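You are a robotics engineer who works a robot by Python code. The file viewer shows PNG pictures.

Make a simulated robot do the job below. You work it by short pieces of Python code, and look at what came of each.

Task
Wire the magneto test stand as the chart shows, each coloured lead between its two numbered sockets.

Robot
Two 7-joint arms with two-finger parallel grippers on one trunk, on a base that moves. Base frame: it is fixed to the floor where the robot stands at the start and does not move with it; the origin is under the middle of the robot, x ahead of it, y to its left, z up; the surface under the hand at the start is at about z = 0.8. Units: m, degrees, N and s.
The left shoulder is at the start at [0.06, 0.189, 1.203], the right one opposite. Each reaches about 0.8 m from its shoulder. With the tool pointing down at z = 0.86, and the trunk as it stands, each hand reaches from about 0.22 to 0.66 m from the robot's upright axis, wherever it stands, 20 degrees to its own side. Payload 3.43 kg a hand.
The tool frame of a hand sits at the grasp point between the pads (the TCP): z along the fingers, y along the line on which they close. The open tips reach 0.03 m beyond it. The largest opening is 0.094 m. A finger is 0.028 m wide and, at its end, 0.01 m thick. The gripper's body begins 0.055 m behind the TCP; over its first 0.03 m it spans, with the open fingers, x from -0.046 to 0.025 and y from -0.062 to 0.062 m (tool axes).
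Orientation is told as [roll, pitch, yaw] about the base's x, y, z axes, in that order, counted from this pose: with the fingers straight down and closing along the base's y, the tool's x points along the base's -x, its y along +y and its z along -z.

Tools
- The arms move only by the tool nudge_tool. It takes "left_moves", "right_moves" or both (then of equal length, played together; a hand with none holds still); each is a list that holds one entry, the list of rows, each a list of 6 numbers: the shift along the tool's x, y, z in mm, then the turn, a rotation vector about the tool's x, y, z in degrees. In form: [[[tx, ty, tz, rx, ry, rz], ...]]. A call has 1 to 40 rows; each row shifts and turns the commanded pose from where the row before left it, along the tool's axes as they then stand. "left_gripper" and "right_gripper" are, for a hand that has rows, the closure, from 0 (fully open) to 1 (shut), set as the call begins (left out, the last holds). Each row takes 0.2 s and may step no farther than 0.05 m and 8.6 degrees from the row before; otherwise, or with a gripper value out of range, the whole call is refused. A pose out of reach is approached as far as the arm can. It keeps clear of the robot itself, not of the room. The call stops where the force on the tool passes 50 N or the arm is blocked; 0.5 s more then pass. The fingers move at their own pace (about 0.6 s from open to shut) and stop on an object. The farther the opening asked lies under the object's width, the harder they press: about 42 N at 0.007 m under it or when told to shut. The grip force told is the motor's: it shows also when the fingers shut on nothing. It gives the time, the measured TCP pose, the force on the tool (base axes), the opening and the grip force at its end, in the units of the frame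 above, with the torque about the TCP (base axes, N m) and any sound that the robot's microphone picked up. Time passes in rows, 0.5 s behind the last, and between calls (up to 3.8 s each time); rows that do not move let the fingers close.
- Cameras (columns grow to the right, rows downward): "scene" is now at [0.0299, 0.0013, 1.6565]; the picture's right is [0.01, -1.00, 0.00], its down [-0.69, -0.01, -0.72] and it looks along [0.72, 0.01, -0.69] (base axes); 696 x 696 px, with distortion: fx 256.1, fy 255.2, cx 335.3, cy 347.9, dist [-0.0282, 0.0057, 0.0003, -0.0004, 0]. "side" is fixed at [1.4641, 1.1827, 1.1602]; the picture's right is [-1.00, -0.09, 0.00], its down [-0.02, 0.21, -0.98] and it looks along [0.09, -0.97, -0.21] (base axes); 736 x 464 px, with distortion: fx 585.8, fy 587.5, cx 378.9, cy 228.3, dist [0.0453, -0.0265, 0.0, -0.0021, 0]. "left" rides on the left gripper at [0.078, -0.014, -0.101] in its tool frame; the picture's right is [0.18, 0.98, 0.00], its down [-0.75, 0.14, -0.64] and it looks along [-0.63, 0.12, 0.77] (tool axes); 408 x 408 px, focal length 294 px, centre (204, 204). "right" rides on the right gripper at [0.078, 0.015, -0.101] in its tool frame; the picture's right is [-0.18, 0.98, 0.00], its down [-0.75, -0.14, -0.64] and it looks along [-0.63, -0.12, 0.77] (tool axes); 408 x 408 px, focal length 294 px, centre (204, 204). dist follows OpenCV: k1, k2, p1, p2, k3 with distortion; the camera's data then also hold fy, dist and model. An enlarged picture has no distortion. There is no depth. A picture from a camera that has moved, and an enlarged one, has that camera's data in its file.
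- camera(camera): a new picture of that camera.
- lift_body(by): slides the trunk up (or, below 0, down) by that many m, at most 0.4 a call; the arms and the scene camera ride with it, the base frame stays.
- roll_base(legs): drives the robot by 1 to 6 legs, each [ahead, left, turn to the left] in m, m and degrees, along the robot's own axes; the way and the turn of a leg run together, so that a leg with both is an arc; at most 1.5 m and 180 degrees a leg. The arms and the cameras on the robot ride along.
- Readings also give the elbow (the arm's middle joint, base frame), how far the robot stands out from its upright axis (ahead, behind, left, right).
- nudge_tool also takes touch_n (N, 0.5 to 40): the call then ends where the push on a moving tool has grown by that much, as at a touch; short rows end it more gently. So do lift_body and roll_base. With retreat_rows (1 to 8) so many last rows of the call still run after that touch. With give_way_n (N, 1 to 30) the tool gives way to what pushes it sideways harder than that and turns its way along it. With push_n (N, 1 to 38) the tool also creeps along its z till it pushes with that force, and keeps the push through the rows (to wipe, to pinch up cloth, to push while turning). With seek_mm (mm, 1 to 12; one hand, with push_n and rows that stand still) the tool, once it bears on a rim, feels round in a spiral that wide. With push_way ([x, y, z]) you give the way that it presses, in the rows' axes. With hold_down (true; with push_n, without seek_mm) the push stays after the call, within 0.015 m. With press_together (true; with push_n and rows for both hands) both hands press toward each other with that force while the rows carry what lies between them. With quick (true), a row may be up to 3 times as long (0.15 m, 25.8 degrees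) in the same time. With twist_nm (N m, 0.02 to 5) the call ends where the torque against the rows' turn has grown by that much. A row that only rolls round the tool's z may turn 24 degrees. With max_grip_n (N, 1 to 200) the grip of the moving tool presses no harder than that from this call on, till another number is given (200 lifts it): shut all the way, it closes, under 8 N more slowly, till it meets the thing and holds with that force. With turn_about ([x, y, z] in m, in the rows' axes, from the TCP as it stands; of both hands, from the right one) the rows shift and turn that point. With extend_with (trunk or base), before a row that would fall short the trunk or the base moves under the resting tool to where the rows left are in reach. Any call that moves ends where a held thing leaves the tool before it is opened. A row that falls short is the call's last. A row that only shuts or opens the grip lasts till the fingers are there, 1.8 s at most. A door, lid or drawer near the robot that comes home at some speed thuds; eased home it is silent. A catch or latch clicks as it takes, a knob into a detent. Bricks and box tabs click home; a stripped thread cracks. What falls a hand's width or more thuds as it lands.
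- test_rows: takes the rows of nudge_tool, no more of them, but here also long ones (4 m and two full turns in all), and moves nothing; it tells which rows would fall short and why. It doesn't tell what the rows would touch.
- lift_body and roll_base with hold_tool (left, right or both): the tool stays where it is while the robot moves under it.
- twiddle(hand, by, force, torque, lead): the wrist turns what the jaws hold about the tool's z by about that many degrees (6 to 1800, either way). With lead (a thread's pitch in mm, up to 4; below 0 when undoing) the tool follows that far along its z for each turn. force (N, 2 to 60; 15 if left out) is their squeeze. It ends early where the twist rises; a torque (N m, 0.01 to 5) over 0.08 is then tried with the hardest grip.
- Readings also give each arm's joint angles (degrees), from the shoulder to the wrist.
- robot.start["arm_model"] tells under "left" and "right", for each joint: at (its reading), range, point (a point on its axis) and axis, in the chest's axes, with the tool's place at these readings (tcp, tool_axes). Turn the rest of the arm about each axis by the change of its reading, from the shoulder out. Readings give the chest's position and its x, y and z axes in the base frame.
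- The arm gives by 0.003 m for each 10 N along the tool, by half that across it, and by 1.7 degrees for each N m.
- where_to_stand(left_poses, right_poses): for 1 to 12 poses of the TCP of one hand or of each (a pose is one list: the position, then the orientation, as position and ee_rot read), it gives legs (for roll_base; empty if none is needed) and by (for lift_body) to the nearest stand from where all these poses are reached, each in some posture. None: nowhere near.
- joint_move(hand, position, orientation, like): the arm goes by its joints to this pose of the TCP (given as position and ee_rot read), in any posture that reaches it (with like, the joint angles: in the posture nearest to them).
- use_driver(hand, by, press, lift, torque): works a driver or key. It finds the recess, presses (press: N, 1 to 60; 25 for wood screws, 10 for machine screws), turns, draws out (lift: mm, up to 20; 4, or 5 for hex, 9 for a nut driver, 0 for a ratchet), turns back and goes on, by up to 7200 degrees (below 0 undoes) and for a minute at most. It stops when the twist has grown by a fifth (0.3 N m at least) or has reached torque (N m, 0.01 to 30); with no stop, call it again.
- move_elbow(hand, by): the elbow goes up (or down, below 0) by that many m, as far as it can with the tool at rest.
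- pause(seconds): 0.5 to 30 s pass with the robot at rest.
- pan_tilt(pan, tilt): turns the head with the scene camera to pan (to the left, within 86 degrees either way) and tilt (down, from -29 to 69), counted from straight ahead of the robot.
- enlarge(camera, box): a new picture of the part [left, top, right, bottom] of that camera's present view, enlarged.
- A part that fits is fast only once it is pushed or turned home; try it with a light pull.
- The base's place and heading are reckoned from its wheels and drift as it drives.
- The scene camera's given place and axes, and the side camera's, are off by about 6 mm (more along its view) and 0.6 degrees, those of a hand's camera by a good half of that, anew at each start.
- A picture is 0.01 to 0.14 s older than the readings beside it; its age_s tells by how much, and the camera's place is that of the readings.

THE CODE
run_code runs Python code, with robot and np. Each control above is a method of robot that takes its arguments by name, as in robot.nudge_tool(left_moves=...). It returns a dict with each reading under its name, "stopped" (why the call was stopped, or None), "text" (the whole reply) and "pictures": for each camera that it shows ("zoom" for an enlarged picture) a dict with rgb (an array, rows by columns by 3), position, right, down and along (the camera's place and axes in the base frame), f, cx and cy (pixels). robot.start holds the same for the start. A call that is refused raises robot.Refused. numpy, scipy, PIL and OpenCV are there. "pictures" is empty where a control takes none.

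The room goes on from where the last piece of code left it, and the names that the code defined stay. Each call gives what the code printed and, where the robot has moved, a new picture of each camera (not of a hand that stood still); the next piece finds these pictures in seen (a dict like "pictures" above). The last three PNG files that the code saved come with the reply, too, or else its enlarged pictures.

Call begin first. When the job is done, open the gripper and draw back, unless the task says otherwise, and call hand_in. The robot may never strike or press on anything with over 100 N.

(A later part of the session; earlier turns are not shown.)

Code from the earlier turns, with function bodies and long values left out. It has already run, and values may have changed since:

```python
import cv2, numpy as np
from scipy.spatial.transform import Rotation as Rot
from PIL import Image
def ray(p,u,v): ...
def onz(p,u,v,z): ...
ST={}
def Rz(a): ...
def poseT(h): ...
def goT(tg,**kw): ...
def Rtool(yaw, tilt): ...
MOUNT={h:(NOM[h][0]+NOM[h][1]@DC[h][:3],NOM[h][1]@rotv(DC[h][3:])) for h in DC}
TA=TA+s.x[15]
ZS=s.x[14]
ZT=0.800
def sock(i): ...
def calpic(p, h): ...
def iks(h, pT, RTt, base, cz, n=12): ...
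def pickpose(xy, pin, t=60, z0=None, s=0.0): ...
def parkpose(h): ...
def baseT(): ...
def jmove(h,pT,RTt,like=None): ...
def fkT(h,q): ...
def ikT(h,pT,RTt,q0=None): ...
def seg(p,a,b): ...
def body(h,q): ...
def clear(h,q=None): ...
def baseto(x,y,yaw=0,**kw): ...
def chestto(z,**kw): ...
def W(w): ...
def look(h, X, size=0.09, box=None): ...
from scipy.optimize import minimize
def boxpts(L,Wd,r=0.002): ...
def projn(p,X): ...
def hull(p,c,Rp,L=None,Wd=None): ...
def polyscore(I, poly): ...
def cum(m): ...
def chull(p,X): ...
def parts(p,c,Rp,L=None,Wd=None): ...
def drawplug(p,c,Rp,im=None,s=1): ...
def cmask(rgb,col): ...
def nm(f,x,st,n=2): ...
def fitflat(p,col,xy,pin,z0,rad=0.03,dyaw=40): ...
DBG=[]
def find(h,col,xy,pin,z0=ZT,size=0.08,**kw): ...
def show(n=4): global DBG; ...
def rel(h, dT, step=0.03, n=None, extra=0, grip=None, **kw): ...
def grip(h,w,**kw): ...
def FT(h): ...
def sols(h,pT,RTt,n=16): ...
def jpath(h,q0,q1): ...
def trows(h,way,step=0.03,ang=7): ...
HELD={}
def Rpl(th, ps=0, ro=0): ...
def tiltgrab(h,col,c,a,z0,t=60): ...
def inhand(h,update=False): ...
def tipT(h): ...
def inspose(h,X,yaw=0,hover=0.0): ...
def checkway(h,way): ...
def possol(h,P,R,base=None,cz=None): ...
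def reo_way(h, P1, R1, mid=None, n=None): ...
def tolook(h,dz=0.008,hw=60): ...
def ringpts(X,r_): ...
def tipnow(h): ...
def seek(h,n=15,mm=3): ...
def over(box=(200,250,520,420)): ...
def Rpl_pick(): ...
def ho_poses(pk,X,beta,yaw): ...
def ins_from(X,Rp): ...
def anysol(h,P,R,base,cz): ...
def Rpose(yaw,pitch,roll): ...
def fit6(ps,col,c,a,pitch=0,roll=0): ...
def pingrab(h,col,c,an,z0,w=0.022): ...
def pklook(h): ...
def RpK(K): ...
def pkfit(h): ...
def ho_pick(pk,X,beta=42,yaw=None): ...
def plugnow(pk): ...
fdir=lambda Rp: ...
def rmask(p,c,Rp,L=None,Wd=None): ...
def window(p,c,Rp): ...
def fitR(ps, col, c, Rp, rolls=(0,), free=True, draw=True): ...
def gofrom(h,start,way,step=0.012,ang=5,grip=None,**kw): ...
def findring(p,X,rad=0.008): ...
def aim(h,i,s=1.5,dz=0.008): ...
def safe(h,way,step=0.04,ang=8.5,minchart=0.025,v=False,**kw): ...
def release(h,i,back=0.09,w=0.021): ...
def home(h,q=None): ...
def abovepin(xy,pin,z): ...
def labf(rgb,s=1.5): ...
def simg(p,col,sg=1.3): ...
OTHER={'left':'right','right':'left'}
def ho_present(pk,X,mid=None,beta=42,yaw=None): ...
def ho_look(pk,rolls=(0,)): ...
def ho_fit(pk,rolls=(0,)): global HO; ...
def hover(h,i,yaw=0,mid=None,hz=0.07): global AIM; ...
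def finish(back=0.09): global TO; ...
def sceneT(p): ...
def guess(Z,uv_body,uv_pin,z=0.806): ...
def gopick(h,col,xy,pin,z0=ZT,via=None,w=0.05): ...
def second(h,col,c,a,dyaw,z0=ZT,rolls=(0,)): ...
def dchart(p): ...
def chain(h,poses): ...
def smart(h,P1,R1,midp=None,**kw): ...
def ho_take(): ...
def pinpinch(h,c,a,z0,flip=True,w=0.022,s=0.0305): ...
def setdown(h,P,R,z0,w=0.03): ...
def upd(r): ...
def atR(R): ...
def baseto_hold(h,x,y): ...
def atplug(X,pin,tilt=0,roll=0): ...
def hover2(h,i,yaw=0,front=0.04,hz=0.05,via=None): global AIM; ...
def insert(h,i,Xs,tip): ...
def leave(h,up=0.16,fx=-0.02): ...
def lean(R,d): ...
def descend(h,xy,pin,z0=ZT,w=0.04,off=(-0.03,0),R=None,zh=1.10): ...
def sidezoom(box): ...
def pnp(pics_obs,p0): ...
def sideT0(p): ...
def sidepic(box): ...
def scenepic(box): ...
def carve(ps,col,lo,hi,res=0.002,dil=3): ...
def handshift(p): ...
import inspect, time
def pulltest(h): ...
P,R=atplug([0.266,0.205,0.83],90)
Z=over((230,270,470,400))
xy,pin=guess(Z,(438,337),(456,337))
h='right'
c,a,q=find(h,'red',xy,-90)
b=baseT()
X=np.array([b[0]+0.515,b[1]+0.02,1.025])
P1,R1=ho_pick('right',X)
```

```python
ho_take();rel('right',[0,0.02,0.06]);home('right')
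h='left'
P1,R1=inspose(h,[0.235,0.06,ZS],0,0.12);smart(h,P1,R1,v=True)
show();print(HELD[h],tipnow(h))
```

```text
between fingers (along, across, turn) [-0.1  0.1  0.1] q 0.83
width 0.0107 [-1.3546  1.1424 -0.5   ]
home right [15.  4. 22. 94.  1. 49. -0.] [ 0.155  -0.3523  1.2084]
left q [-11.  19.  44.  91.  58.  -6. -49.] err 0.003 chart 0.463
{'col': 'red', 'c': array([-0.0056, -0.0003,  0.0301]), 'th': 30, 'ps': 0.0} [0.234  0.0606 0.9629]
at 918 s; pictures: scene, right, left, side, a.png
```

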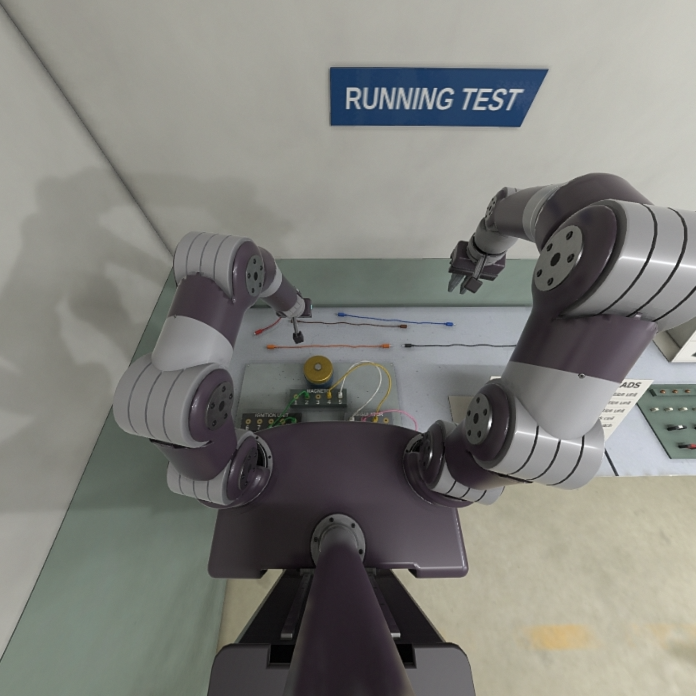

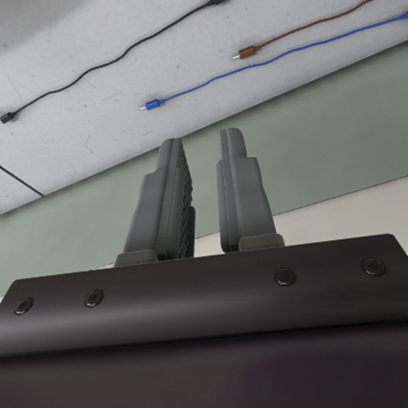

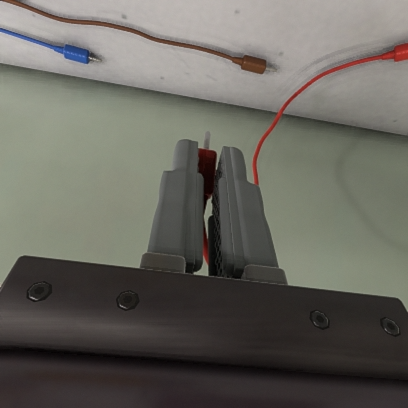

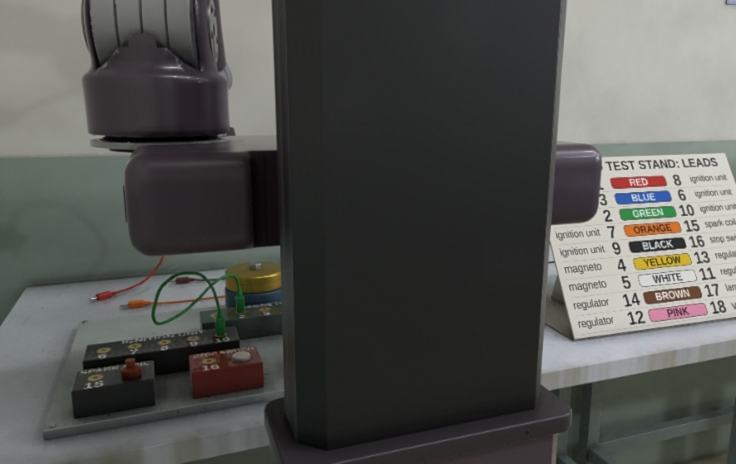

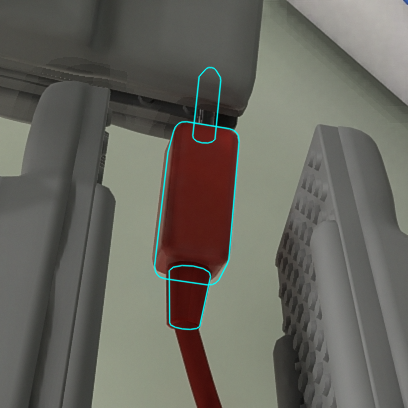

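```python
baseto(-0.515,-0.05);print(baseT(),tipnow(h))
DBG.append(robot.camera(camera=h)['pictures'][h]['rgb'])
hover2(h,1,0,front=-0.015,hz=0.05);show()
```

```text
[-0.514 -0.051  0.045] [0.0218 0.0674 0.9629]
left q [-11.  15.  83.  58.  42.  -8. -33.] err 0.0017 chart 0.433
F [0.2417 0.5492 0.1   ]
ring-model [-5.   0.8  0. ] q 0.53 tip-ring [ 3.7 -0.6 14.9]
at 923 s; pictures: scene, right, left, side, a.png
```

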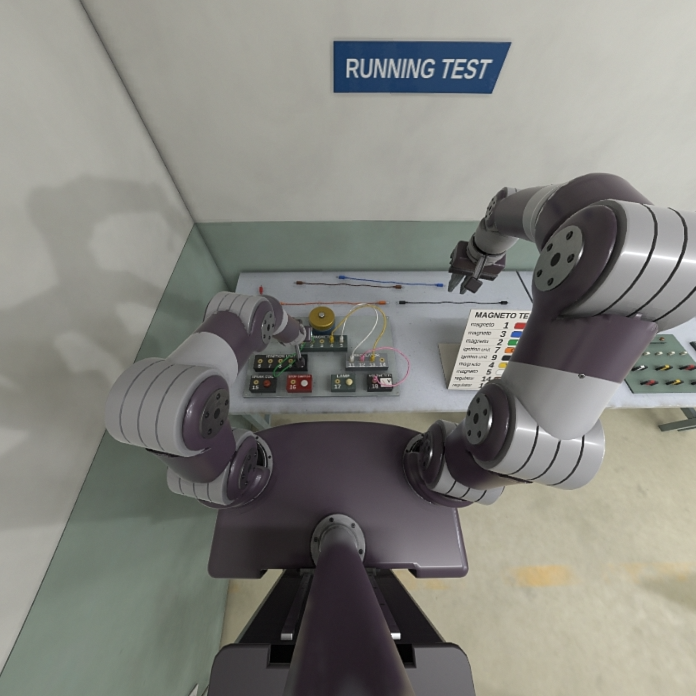

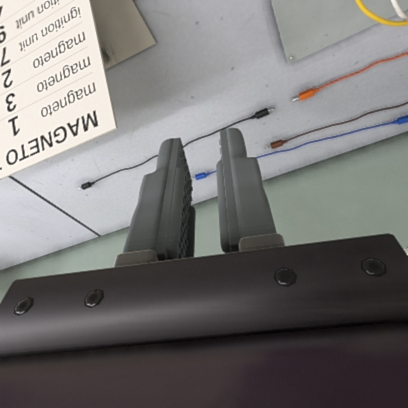

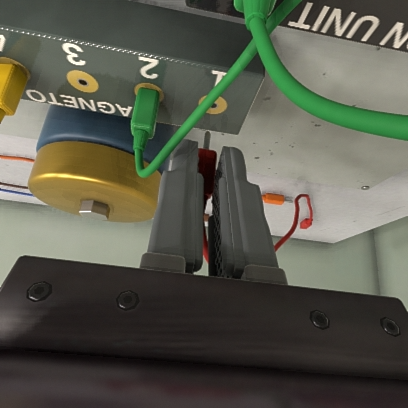

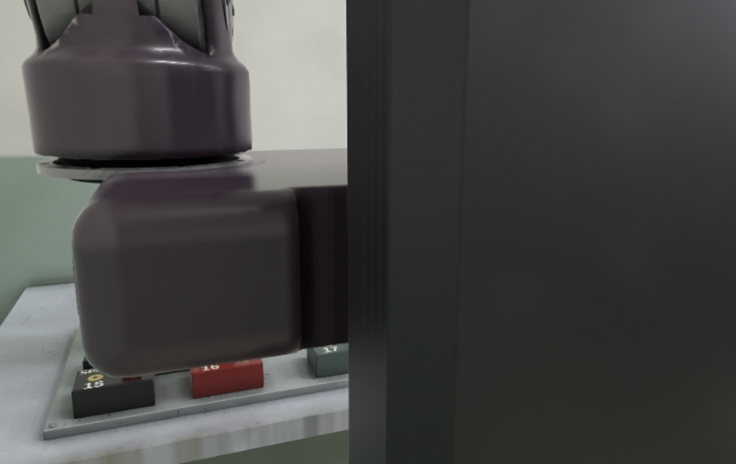

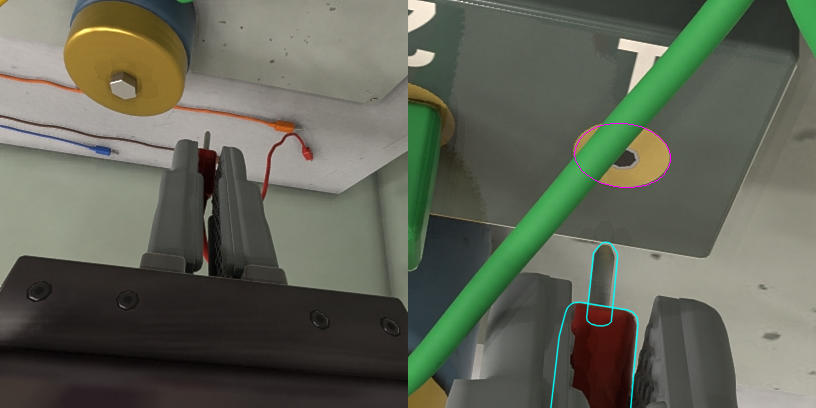

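```python
BIAS={'left':np.array([-0.003,0,0]),'right':np.zeros(3)}
def insert(h,i,Xs,tip):
    d=Xs+BIAS[h]+[0,0,0.0045]-tip;rel(h,[d[0],d[1],0],n=1);r=rel(h,[0,0,d[2]],step=0.004,touch_n=4)
    if r['stopped']: print('touched early',FT(h))
    p,Xs2,tip,q,im=aim(h,i,s=1);DBG.append(im)
    if q>0.45 and np.linalg.norm(Xs2-Xs)<0.004:
        d=Xs2+BIAS[h]-tip;Xs=Xs2
        if np.hypot(*d[:2])>0.0004: rel(h,[d[0],d[1],0],n=1)
    z0=poseT(h)[0][2];h0=tip[2]-ZS
    r=seek(h,15,4);dep=h0+poseT(h)[0][2]-z0;w_=r.get(f'the {h} tool went since the first touch')
    print('seek: heard',r.get('heard'),'depth',round(dep*1000,1),'went',None if w_ is None else np.round(Rz(-TA)@np.array(w_)*1000,1),'tip-ring',np.round((tipnow(h)-Xs)*1000,1),(r['stopped'] or '')[30:70],FT(h))
    return r.get('heard'),dep
finish();show()
```

```text
ring-model [-3.  -0.2  0. ] q 0.9 tip-ring [-4.4 -1.1  5.6]
seek: heard snap depth -12.8 went [-1.1 -0.1 -6.5] tip-ring [ -1.2  -0.6 -12.7] it sank and bears again, or is held from [-1.263   1.1022  2.1   ]
press [-3.9  2.1 14.2] dz -0.3 None None
done 1 red [-13.  -3.  86.  77.  30. -12. -19.]
at 936 s; pictures: scene, left, side, a.png
```

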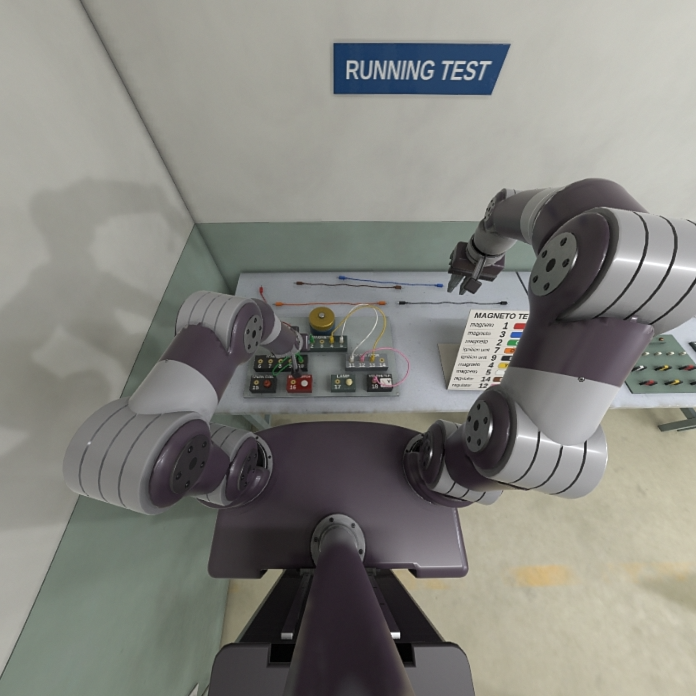

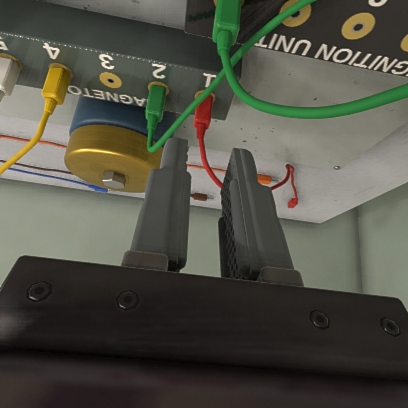

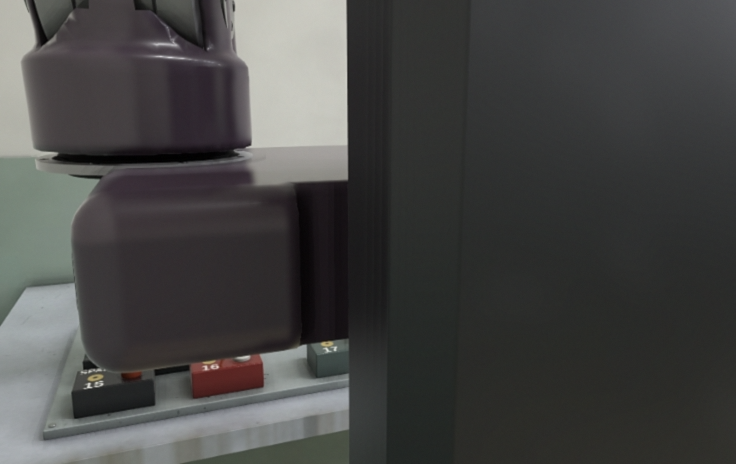

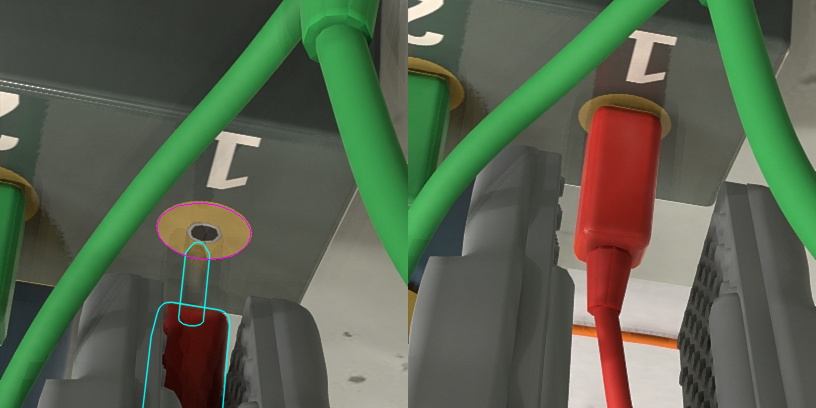

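```python
leave(h)
Z=over((230,260,390,400));Image.fromarray(Z['rgb']).save('b.png')
print(baseT(),ST['chest position'])
```

```text
home left [ 22.  14.   1. 106.   0.  47.  -0.] [-0.0727  0.2888  1.2165]
[-0.5089 -0.0518  0.045 ] [1.4632, 0.7315, 1.2268]
at 945 s; pictures: scene, left, side, b.png
```

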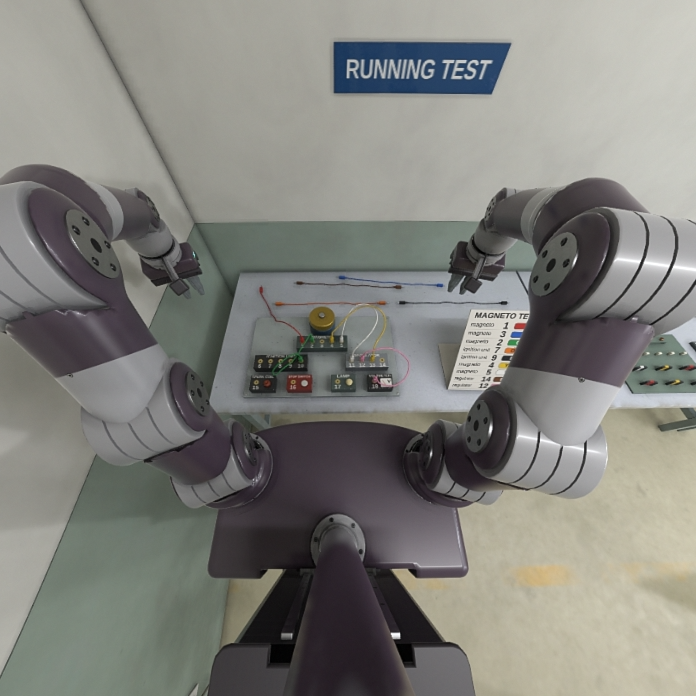

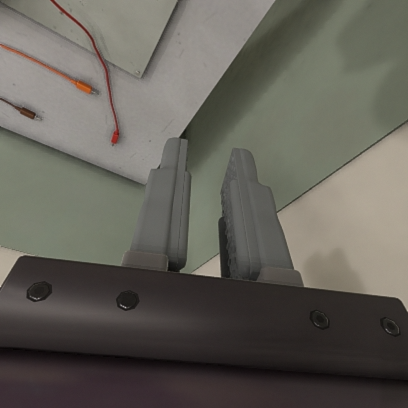

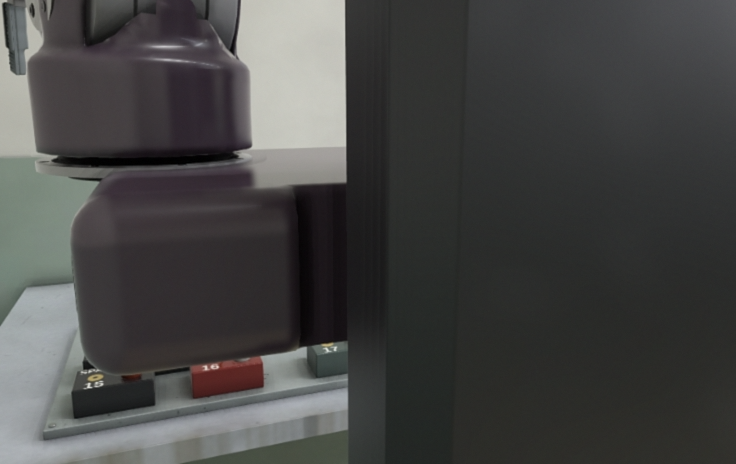

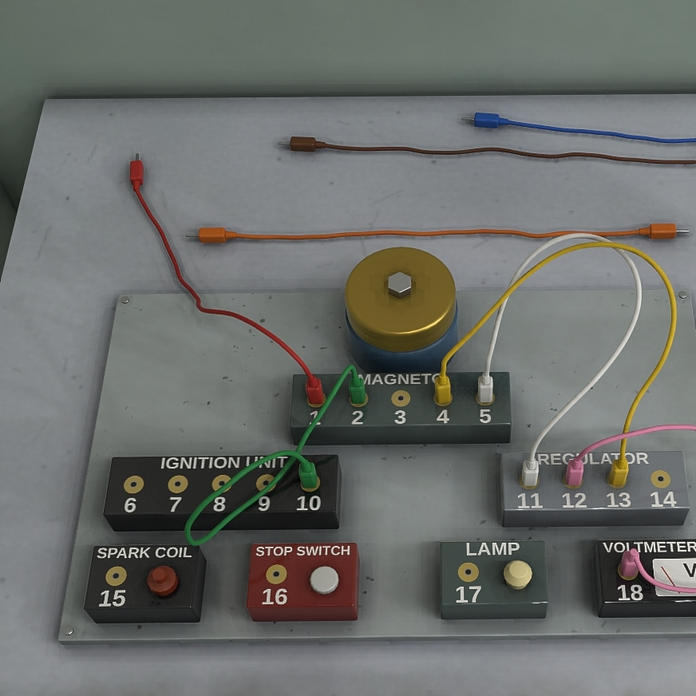

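```python
xy,pin=guess(Z,(136,171),(138,154));print(xy,pin)
baseto(-0.30,-0.035);print(baseT())
h='left'
R=Rtool(pin,-16);P=np.r_[xy+np.array([-0.005,0]),ZT+0.085]
safe(h,chain(h,[(P+[-0.06,0,0.2],Rtool(pin+10,-22)),(P,R)]),grip={h:W(0.04)},v=True)
c,a,q=find(h,'red',xy,pin);show()
```

```text
[0.2933 0.2764] 3.2827494414825127
[-0.3059 -0.0388  0.045 ]
left q [ 14.  66.  10.  69.   9.  19. -19.] err 0.0031 chart 0.608
find red [0.2951 0.2767 0.806 ] 12.8 q 0.72
at 951 s; pictures: scene, right, left, side, a.png
```

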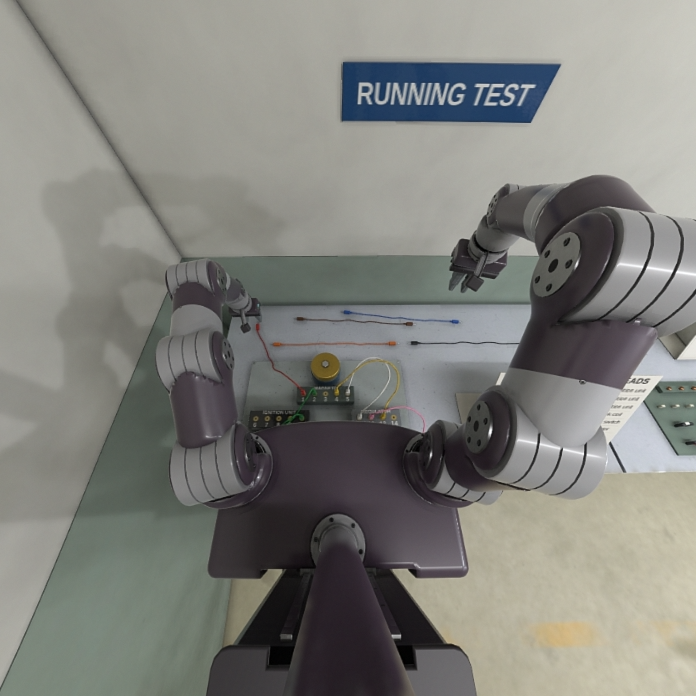

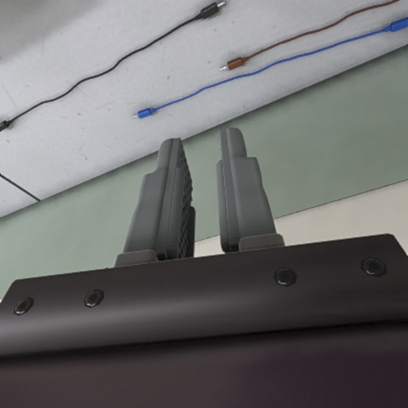

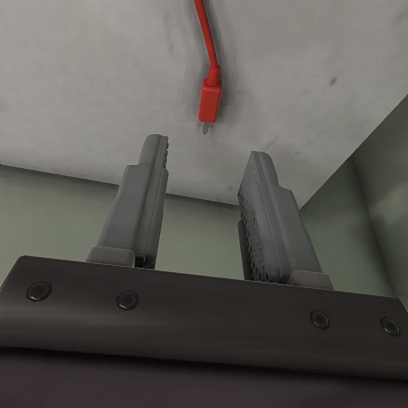

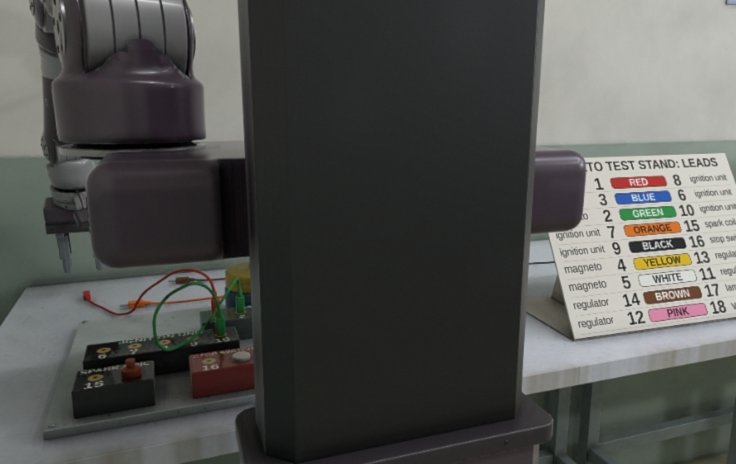

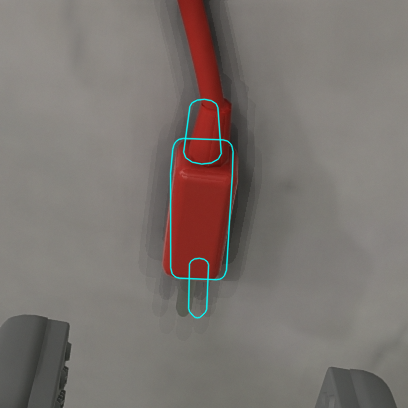

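```python
pA=look(h,c,0.07)
safe(h,chain(h,[(np.r_[c[:2]+[0.0,0.012],ZT+0.08],Rtool(a+50,-5))]),grip={h:W(0.07)},v=True)
pB=look(h,c,0.07)
c2,R2,q,x=fitR([pA,pB],'red',c,Rz(a),rolls=(0,20,-20,40));e=Rot.from_matrix(R2).as_euler('ZYX',degrees=True);print(c2,e)
show()
P,R=abovepin(c2[:2],e[0],ZT+0.03)
print(trows(h,[(P+[0,0,0.04],R),(P,R)])[:300])
```

```text
left q [13. 81.  1. 49. -5. 46. 53.] err 0.0033 chart 0.593
fitR [-0.6 -0.4  1.3  3.8  5.  -4.2  0.3  0.4] q 0.91
[0.2945 0.2763 0.8073] [8.7923 5.107  3.6422]
left hand would fall short: row 6, 7, 8, 10 (row 6: joint 6 at its end (1 is at the shoulder); short by 0.005 m and 7.0 degrees; no clear posture reaches the last pose from here; it does with the base 0.1 m ahead and 0.0 to the left; it does with the tool turned by [-6.0, -29.0, 0.0] degrees about t
at 955 s; pictures: scene, left, side, a.png
```

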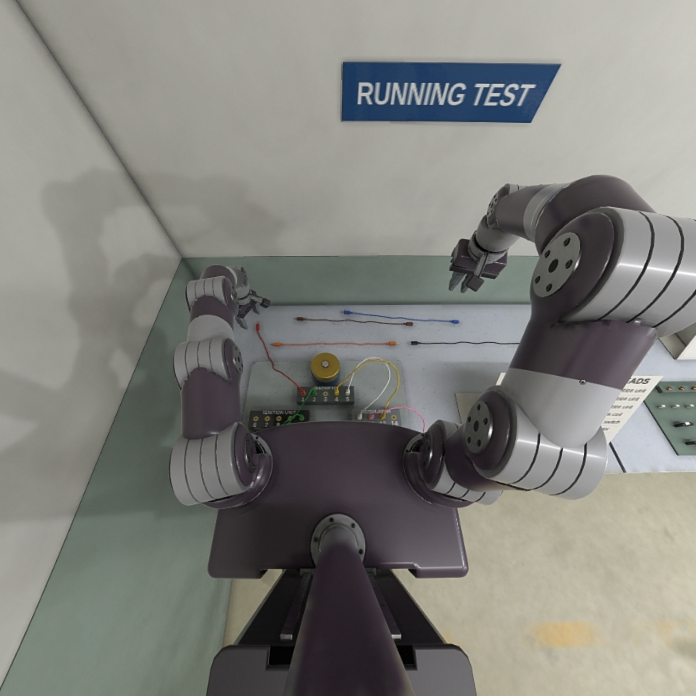

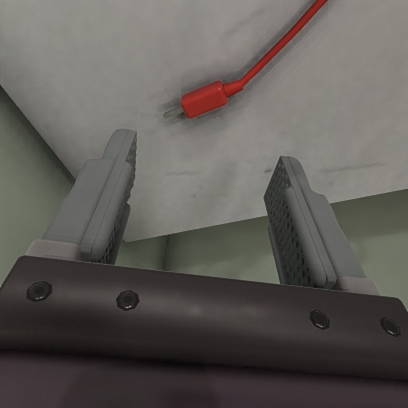

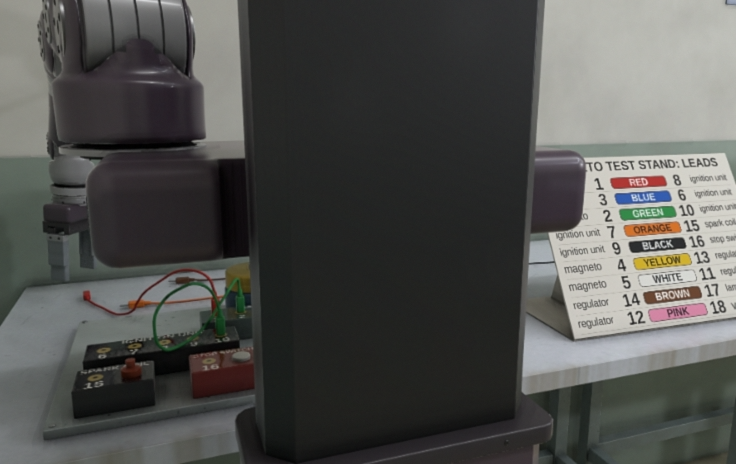

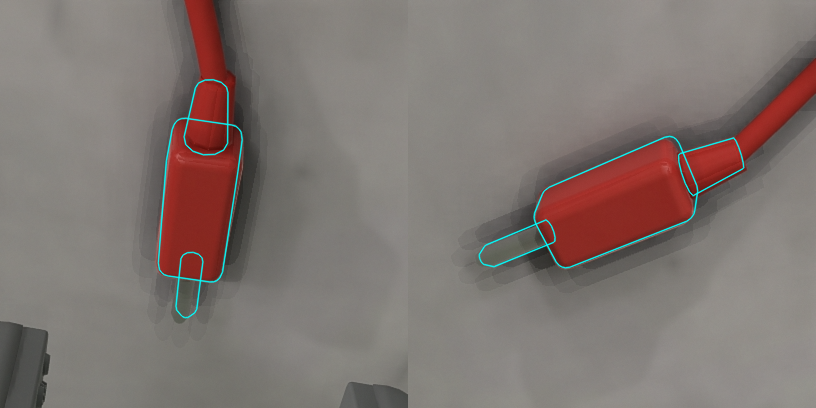

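```python
def bodygrab(h,c,R,z0=ZT,w=0.028):
    low=0.014*abs(R[2,0])+ (w/2+0.010)*abs(R[2,1])
    P=np.r_[c[:2],z0+low]-R[:,2]*0.030
    safe(h,chain(h,[(P+[0,0,0.035],R)]),grip={h:W(w)});goT({h:[(P+[0,0,0.007],R)]},step=0.012)
    r=rel(h,[0,0,-0.014],step=0.002,touch_n=2.5);print('touch',r['stopped'] is not None,round(poseT(h)[0][2]-P[2],4))
    rel(h,[0,0,0.0007]);r=grip(h,None,max_grip_n=200);print('width',r[h+'_width'],FT(h))
    Pn,Rn=poseT(h);return Rn.T@(c-Pn),Pn[2]
def putdown(h,xy,R,cc,zt,via=(),w=0.03):
    P=np.r_[(np.r_[xy,0]-R@cc)[:2],zt]
    safe(h,chain(h,list(via)+[(P+[0,0,0.018],R),(P+[0,0,0.007],R)]))
    r=rel(h,[0,0,-0.016],step=0.002,touch_n=2.5);print('down',r['stopped'] is not None,round(poseT(h)[0][2]-zt,4));rel(h,[0,0,0.0005]);grip(h,w);rel(h,[0,0,0.045])
R=Rtool(e[0],-12)
cc,zt=bodygrab(h,c2,R)
assert 0.009<ST[h+'_width']<0.014
rel(h,[-0.005,0,0.015])
putdown(h,(0.235,0.28),Rtool(40,-12),cc,zt)
P,R=abovepin((0.235,0.28),40,ZT+0.075);safe(h,chain(h,[(P,R)]),grip={h:W(0.04)},v=True)
c,a,q=find(h,'red',(0.235,0.28),40);show()
```

```text
touch True -0.0005
width 0.0105 [ 0.2343 -0.2124  0.2   ]
down True -0.0012
left q [16. 74.  7. 57.  0. 42. 23.] err 0.0018 chart 0.605
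find red [0.2338 0.2813 0.806 ] 39.5 q 0.68
at 968 s; pictures: scene, left, side, a.png
```

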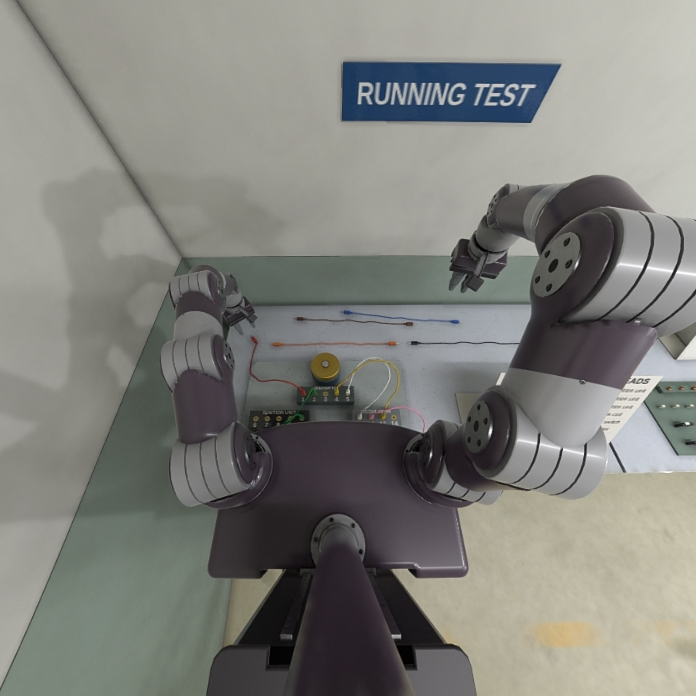

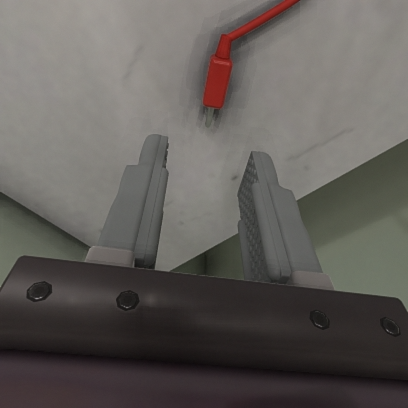

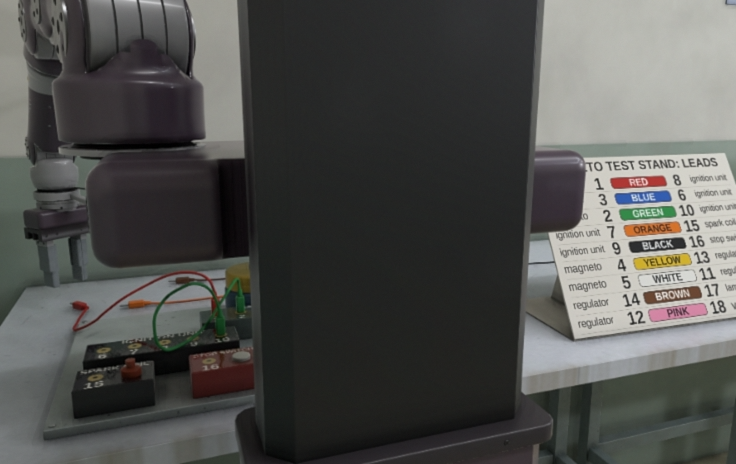

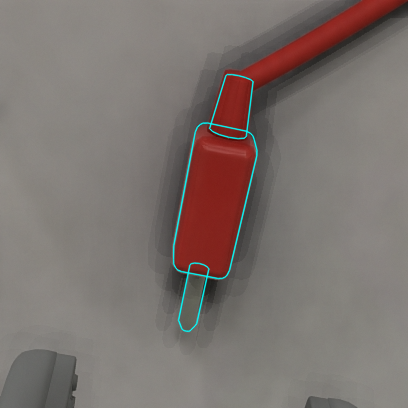

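```python
def hotest(pk,base,cz,X,yaw=None,beta=42):
    sg=-1 if pk=='right' else 1;yaw=sg*15 if yaw is None else yaw
    (P1,R1),(P2,R2)=ho_poses(pk,X,beta,yaw)
    return possol(pk,P1,R1,(base[0],base[1],0),cz),possol(OTHER[pk],P2,R2,(base[0],base[1],0),cz)
for dx in (0.42,0.47,0.52):
  for dy in (0,0.1,0.17,0.24):
    for yw in (15,30):
        print(dx,dy,yw,hotest('left',(0,0),1.22,[dx,dy,1.03],yw))
```

```text
0.42 0 15 ([array([ -3.,  19.,  39., 105.,  88.,  39.,  27.])], [array([ -3.,  -1.,  70.,  91., 100.,  48., -89.])])
0.42 0 30 ([array([ -7.,  10.,  47., 110., 113.,  35.,  19.])], [])
0.42 0.1 15 ([array([ 15.,  21.,  36., 105.,  71.,  45.,  26.])], [array([-22.,   1.,  71.,  85., 116.,  40., -88.])])
0.42 0.1 30 ([array([ 13.,  13.,  43., 111.,  92.,  40.,  20.])], [array([-17.,  12.,  61.,  81.,  93.,  48., -81.])])
0.42 0.17 15 ([array([ 26.,  25.,  32., 101.,  60.,  50.,  28.])], [array([-33.,   6.,  70.,  76., 125.,  34., -86.])])
0.42 0.17 30 ([array([ 26.,  18.,  38., 109.,  77.,  43.,  23.])], [array([-27.,  16.,  59.,  75., 100.,  43., -77.])])
0.42 0.24 15 ([], [array([-42.,  14.,  66.,  66., 130.,  27., -82.])])
0.42 0.24 30 ([array([ 37.,  24.,  33., 103.,  64.,  48.,  27.])], [array([-36.,  23.,  54.,  68., 103.,  37., -71.])])
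0.47 0 15 ([array([-3., 27., 32., 97., 80., 40., 36.])], [array([ -2.,   9.,  63.,  83.,  95.,  48., -83.])])
0.47 0 30 ([array([ -6.,  19.,  40., 102., 104.,  34.,  29.])], [])
0.47 0.1 15 ([array([13., 29., 30., 96., 67., 47., 35.])], [array([-19.,  11.,  64.,  77., 108.,  40., -80.])])
0.47 0.1 30 ([array([ 11.,  21.,  37., 103.,  86.,  39.,  29.])], [array([-15.,  22.,  54.,  73.,  87.,  49., -74.])])
0.47 0.17 15 ([array([23., 33., 27., 93., 58., 52., 36.])], [array([-29.,  16.,  62.,  70., 114.,  34., -77.])])
0.47 0.17 30 ([array([ 23.,  25.,  33., 101.,  74.,  44.,  32.])], [array([-24.,  26.,  51.,  67.,  91.,  44., -69.])])
0.47 0.24 15 ([], [array([-37.,  24.,  58.,  61., 117.,  27., -72.])])
0.47 0.24 30 ([array([32., 31., 29., 95., 63., 49., 35.])], [array([-32.,  33.,  46.,  61.,  93.,  39., -62.])])
0.52 0 15 ([array([-2., 36., 25., 88., 72., 42., 46.])], [array([ -2.,  19.,  56.,  74.,  90.,  48., -75.])])
0.52 0 30 ([array([-5., 28., 32., 95., 94., 33., 40.])], [])
0.52 0.1 15 ([array([11., 38., 23., 87., 62., 49., 44.])], [array([-17.,  21.,  56.,  69., 100.,  40., -72.])])
0.52 0.1 30 ([array([10., 29., 30., 95., 80., 40., 39.])], [array([-13.,  32.,  46.,  64.,  80.,  51., -65.])])
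0.52 0.17 15 ([], [array([-26.,  26.,  54.,  63., 104.,  34., -68.])])
0.52 0.17 30 ([array([20., 33., 27., 92., 70., 44., 41.])], [array([-21.,  37.,  43.,  59.,  83.,  46., -60.])])
0.52 0.24 15 ([], [array([-34.,  34.,  47.,  56., 104.,  28., -61.])])
0.52 0.24 30 ([array([29., 38., 23., 87., 60., 50., 44.])], [array([-29.,  44.,  37.,  53.,  83.,  41., -52.])])
at 968 s; pictures: none, as the robot has not moved
```

```python
pingrab(h,'red',c,[a,0,0],ZT,w=0.018)
assert 0.001<ST[h+'_width']<0.006
def cam(h): DBG.append(robot.camera(camera=h)['pictures'][h]['rgb'])
safe(h,chain(h,[atplug([0.232,0.30,0.83],40,0),atplug([0.195,0.365,0.88],55,0)]),v=True);cam(h)
baseto(-0.42,-0.039)
safe(h,chain(h,[atplug([0.10,0.39,0.94],78,12)]),v=True);cam(h)
show();print(clear(h),fkT(h,ST[h+'_joint angles'])[2][3:])
```

```text
touch True dz -0.0004 [ 0.9227  0.3587 -0.4   ]
width 0.0019 42.2 [0.1099 0.4979 0.6   ]
left q [27. 66.  9. 63. -0. 41. 28.] err 0.0026 chart 0.605
Traceback (most recent call last):
  File "code119", line 6, in <module>
    safe(h,chain(h,[atplug([0.10,0.39,0.94],78,12)]),v=True);cam(h)
    ~~~~^^^^^^^^^^^^^^^^^^^^^^^^^^^^^^^^^^^^^^^^^^^^^^^^^^^^
  File "code47", line 11, in safe
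    if 'every row is in reach' not in t or mc<minchart: raise RuntimeError(f'{h} chart {mc} q {np.round(q)} {t[:260]}')
                                                        ^^^^^^^^^^^^^^^^^^^^^^^^^^^^^^^^^^^^^^^^^^^^^^^^^^^^^^^^^^^^^^^
RuntimeError: left chart 0.661 q [ 34.  79. -23.  74.  10.  52.  38.] left hand would fall short: row 3, 4 (row 3: joint 6 at its end (1 is at the shoulder); short by 0.013 m and 5.0 degrees; no clear posture reaches the last pose from here; it does with the base 0.1 m ahead and 0.0 to the left; it does with the tool turned by [
at 976 s; pictures: scene, right, left, side
```

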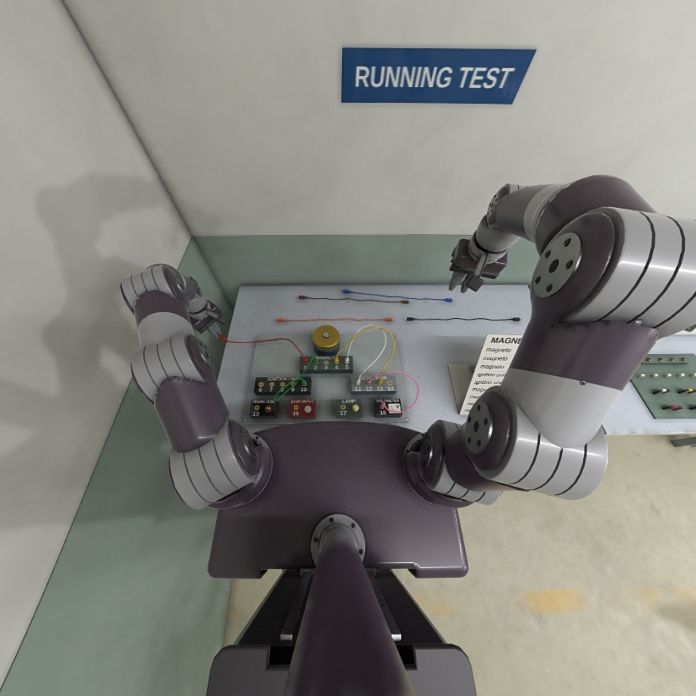

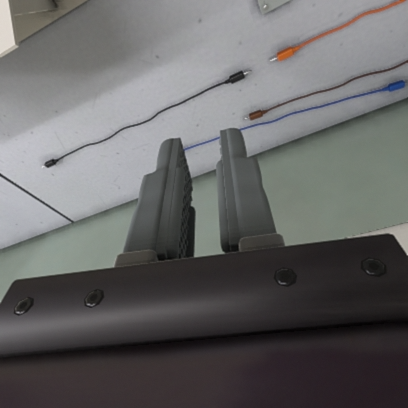

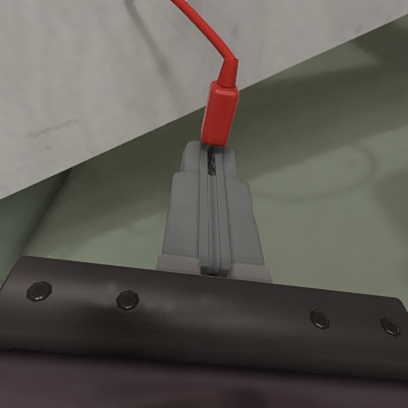

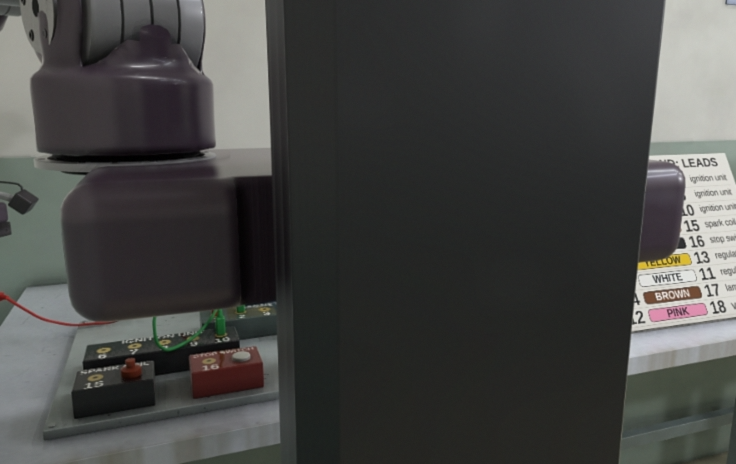

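```python
show()
Zs=robot.enlarge(camera='scene',box=[100,480,316,696])['pictures']['zoom'];Image.fromarray(Zs['rgb']).save('b.png')
Zc=robot.enlarge(camera='scene',box=[150,200,330,380])['pictures']['zoom'];Image.fromarray(Zc['rgb']).save('c.png')
print(baseT(),plugnow(h)[0])
```

```text
[-0.4218 -0.0437 -0.055 ] [0.0831 0.3627 0.8796]
at 976 s; pictures: a.png, b.png, c.png
```

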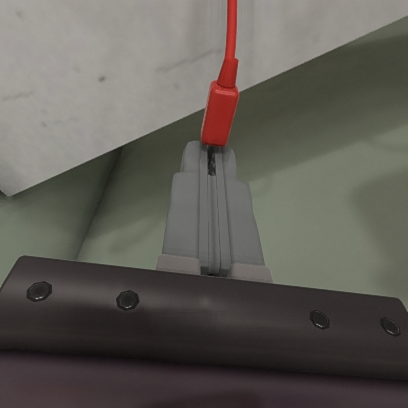

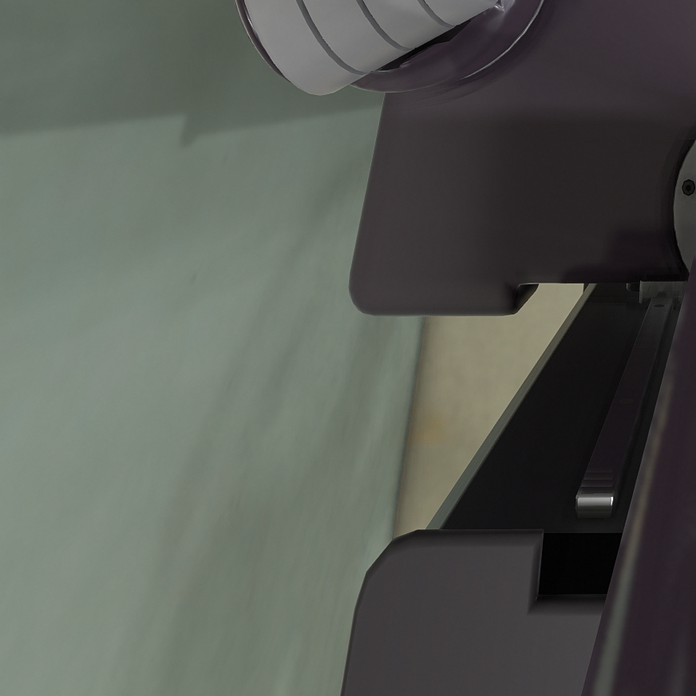

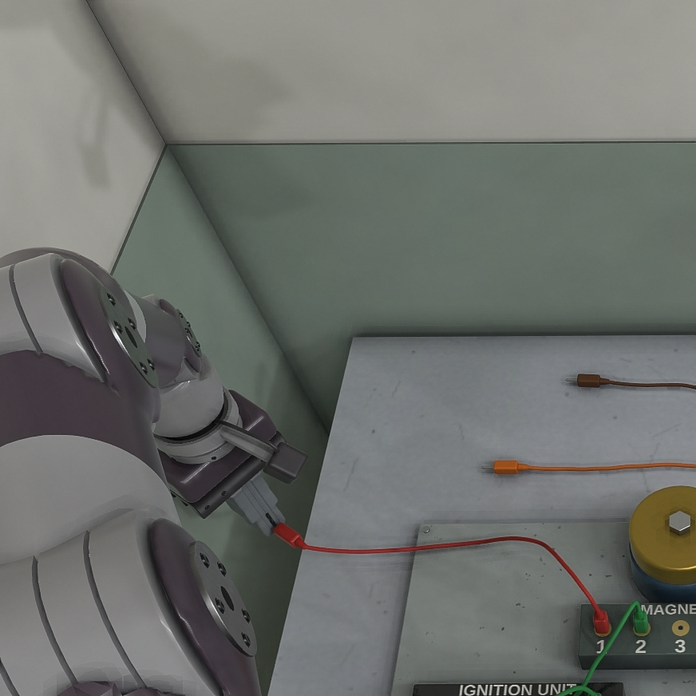

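```python
q_=sceneT(Zs)
print(onz(q_,424,320,0),onz(q_,394,535,0))
q_=sceneT(Zc);d=ray(q_,166,145);o=q_['position']
for xw in (0.43,0.5,0.6,0.7):print(o+d*(xw-o[0])/d[0])
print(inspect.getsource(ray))
```

```text
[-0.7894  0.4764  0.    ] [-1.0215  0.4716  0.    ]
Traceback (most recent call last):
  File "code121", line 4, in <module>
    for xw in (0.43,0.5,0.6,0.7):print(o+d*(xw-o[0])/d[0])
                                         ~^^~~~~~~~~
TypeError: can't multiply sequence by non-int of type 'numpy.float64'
at 976 s; pictures: none, as the robot has not moved
```

```python
def campose(h,P,R):
    t,Rm=MOUNT[h];full=dict(position=P+R@t,f=294.3,cx=204,cy=204);full['right'],full['down'],full['along']=(R@Rm).T;return full
hc=campose('left',*atplug([0.195,0.365,0.88],55,0))
A=[];B=[]
for p,uv in ((hc,(122,147)),(hc,(78,260)),(q_,(166,145)),(q_,(310,405))):
    o,d=ray(p,*uv);n=np.array([-d[1],d[0]]);n/=np.linalg.norm(n);A.append(n);B.append(n@o[:2]);print(o,np.degrees(np.arctan2(d[1],d[0])))
print('corner',np.linalg.lstsq(np.array(A),np.array(B),rcond=None)[0])
print('table corner',onz(q_,353,337,ZT),onz(hc,9,196,ZT))
print([(np.round(p,3).tolist(),r_) for p,r_ in body('left',ST['left_joint angles'])])
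print(ST['stands out'])
```

```text
[0.179  0.3145 1.0034] 35.82203773778287
[0.179  0.3145 1.0034] 36.78080562586668
[-0.4094 -0.0375  1.6512] 32.68765280463423
[-0.4094 -0.0375  1.6512] 32.73564492846561
corner [0.4497 0.5138]
table corner [0.4025 0.3889 0.8   ] [0.4037 0.3897 0.8   ]
[([-0.227, 0.217, 1.283], 0.065), ([-0.179, 0.242, 1.286], 0.065), ([-0.131, 0.267, 1.288], 0.065), ([-0.083, 0.292, 1.29], 0.065), ([-0.008, 0.33, 1.249], 0.048), ([0.013, 0.341, 1.221], 0.048), ([0.035, 0.353, 1.194], 0.048), ([0.057, 0.364, 1.166], 0.048), ([0.078, 0.375, 1.139], 0.048), ([0.1, 0.386, 1.111], 0.048), ([0.1, 0.387, 1.066], 0.04), ([0.1, 0.387, 1.026], 0.04), ([0.045, 0.308, 1.026], 0.025), ([0.063, 0.413, 0.987], 0.035), ([0.137, 0.361, 0.986], 0.035), ([0.117, 0.412, 0.992], 0.025)]
[0.575, 0.264, 0.475, 0.344]
at 976 s; pictures: none, as the robot has not moved
```

```python
_clear0=clear
def clear(h,q=None):
    b=body(h,ST[h+'_joint angles'] if q is None else q)
    d=_clear0(h,q);d['wall']=round(min(min(0.48-p[1],0.43-p[0])-r_ for p,r_ in b),3);d['chart']=min(d['chart'],d['wall']+0.008);return d
print(clear('left'))
NS=20;LS=0.398/NS
def rod(A,dA,B,dB,x0=None,lg=0.09,rA=1.,rB=0.12,floor=0.815):
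    # A,B ends of the free cable; dA,dB unit directions from the plugs into the cable
    if x0 is None:
        s=np.linspace(0,1,NS+1)[:,None];x0=A+(B-A)*s+np.sin(np.pi*s)*[0.002,0,0.01]
    k=np.r_[rA*2,np.ones(NS-1),rB*2]/LS;w=LS/lg**3;KS=4e6
    def f(x):
        P=np.vstack([A,x.reshape(-1,3),B]);e=np.diff(P,axis=0);l=np.linalg.norm(e,axis=1);t=e/l[:,None]
        T=np.vstack([dA,t,-np.array(dB)]);cs=np.clip((T[:-1]*T[1:]).sum(1),-.9999,.999999);th=np.arccos(cs)
        pen=np.minimum(P[:,2]-floor,0)
        E=.5*(k*th**2).sum()+w*P[:,2].sum()+.5*KS*((l-LS)**2).sum()+.5*1e5*(pen**2).sum()
        g=-k*th/np.sin(th);gT=np.zeros_like(T);gT[:-1]+=g[:,None]*T[1:];gT[1:]+=g[:,None]*T[:-1];gt=gT[1:-1]
        ge=(gt-(gt*t).sum(1)[:,None]*t)/l[:,None]+(KS*(l-LS))[:,None]*t
        gP=np.zeros_like(P);gP[1:]+=ge;gP[:-1]-=ge;gP[:,2]+=w+1e5*pen
        f.th=th;return E,gP[1:-1].ravel()
    r=minimize(f,np.array(x0)[1:-1].ravel(),jac=True,method='L-BFGS-B',options=dict(maxiter=4000,maxfun=8000,ftol=1e-13,gtol=1e-4));f(r.x)
    return np.vstack([A,r.x.reshape(-1,3),B]),np.degrees(f.th)
X,Rp=plugnow('left');A=sock(1)+[0,0,0.036];dB=-Rp[:,0];B=X+dB*0.023
pc=scenepic((200,290,330,400));ps=sidepic((0,250,220,388))
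ims=[pc['rgb'].copy(),ps['rgb'].copy()]
for lg,colr in ((0.06,(0,255,255)),(0.08,(255,255,0)),(0.11,(255,0,255))):
    P,th=rod(A,[0,0,1.],B,dB,lg=lg);print(lg,np.round(th[[0,1,2,-3,-2,-1]]),P[:,2].min(),P[:,2].max())
    for im,p in zip(ims,(pc,ps)): cv2.polylines(im,[np.round(projn(p,P)).astype(np.int32)],False,colr,1)
Image.fromarray(ims[0]).save('b.png');Image.fromarray(ims[1]).save('c.png')
```

```text
{'chart': np.float64(0.04), 'armlow': np.float64(1.063), 'wall': np.float64(0.032)}
scene shift [0.0061 0.0062 0.    ] 4
0.06 [26. 46. 33.  3.  3. 42.] 0.8124266922764234 0.9054868937143394
0.08 [19. 36. 30.  1.  4. 36.] 0.8140370540301776 0.9134803912169286
0.11 [10. 20. 20.  3.  2. 19.] 0.8681928507058498 0.940685581311882
at 976 s; pictures: b.png, c.png
```

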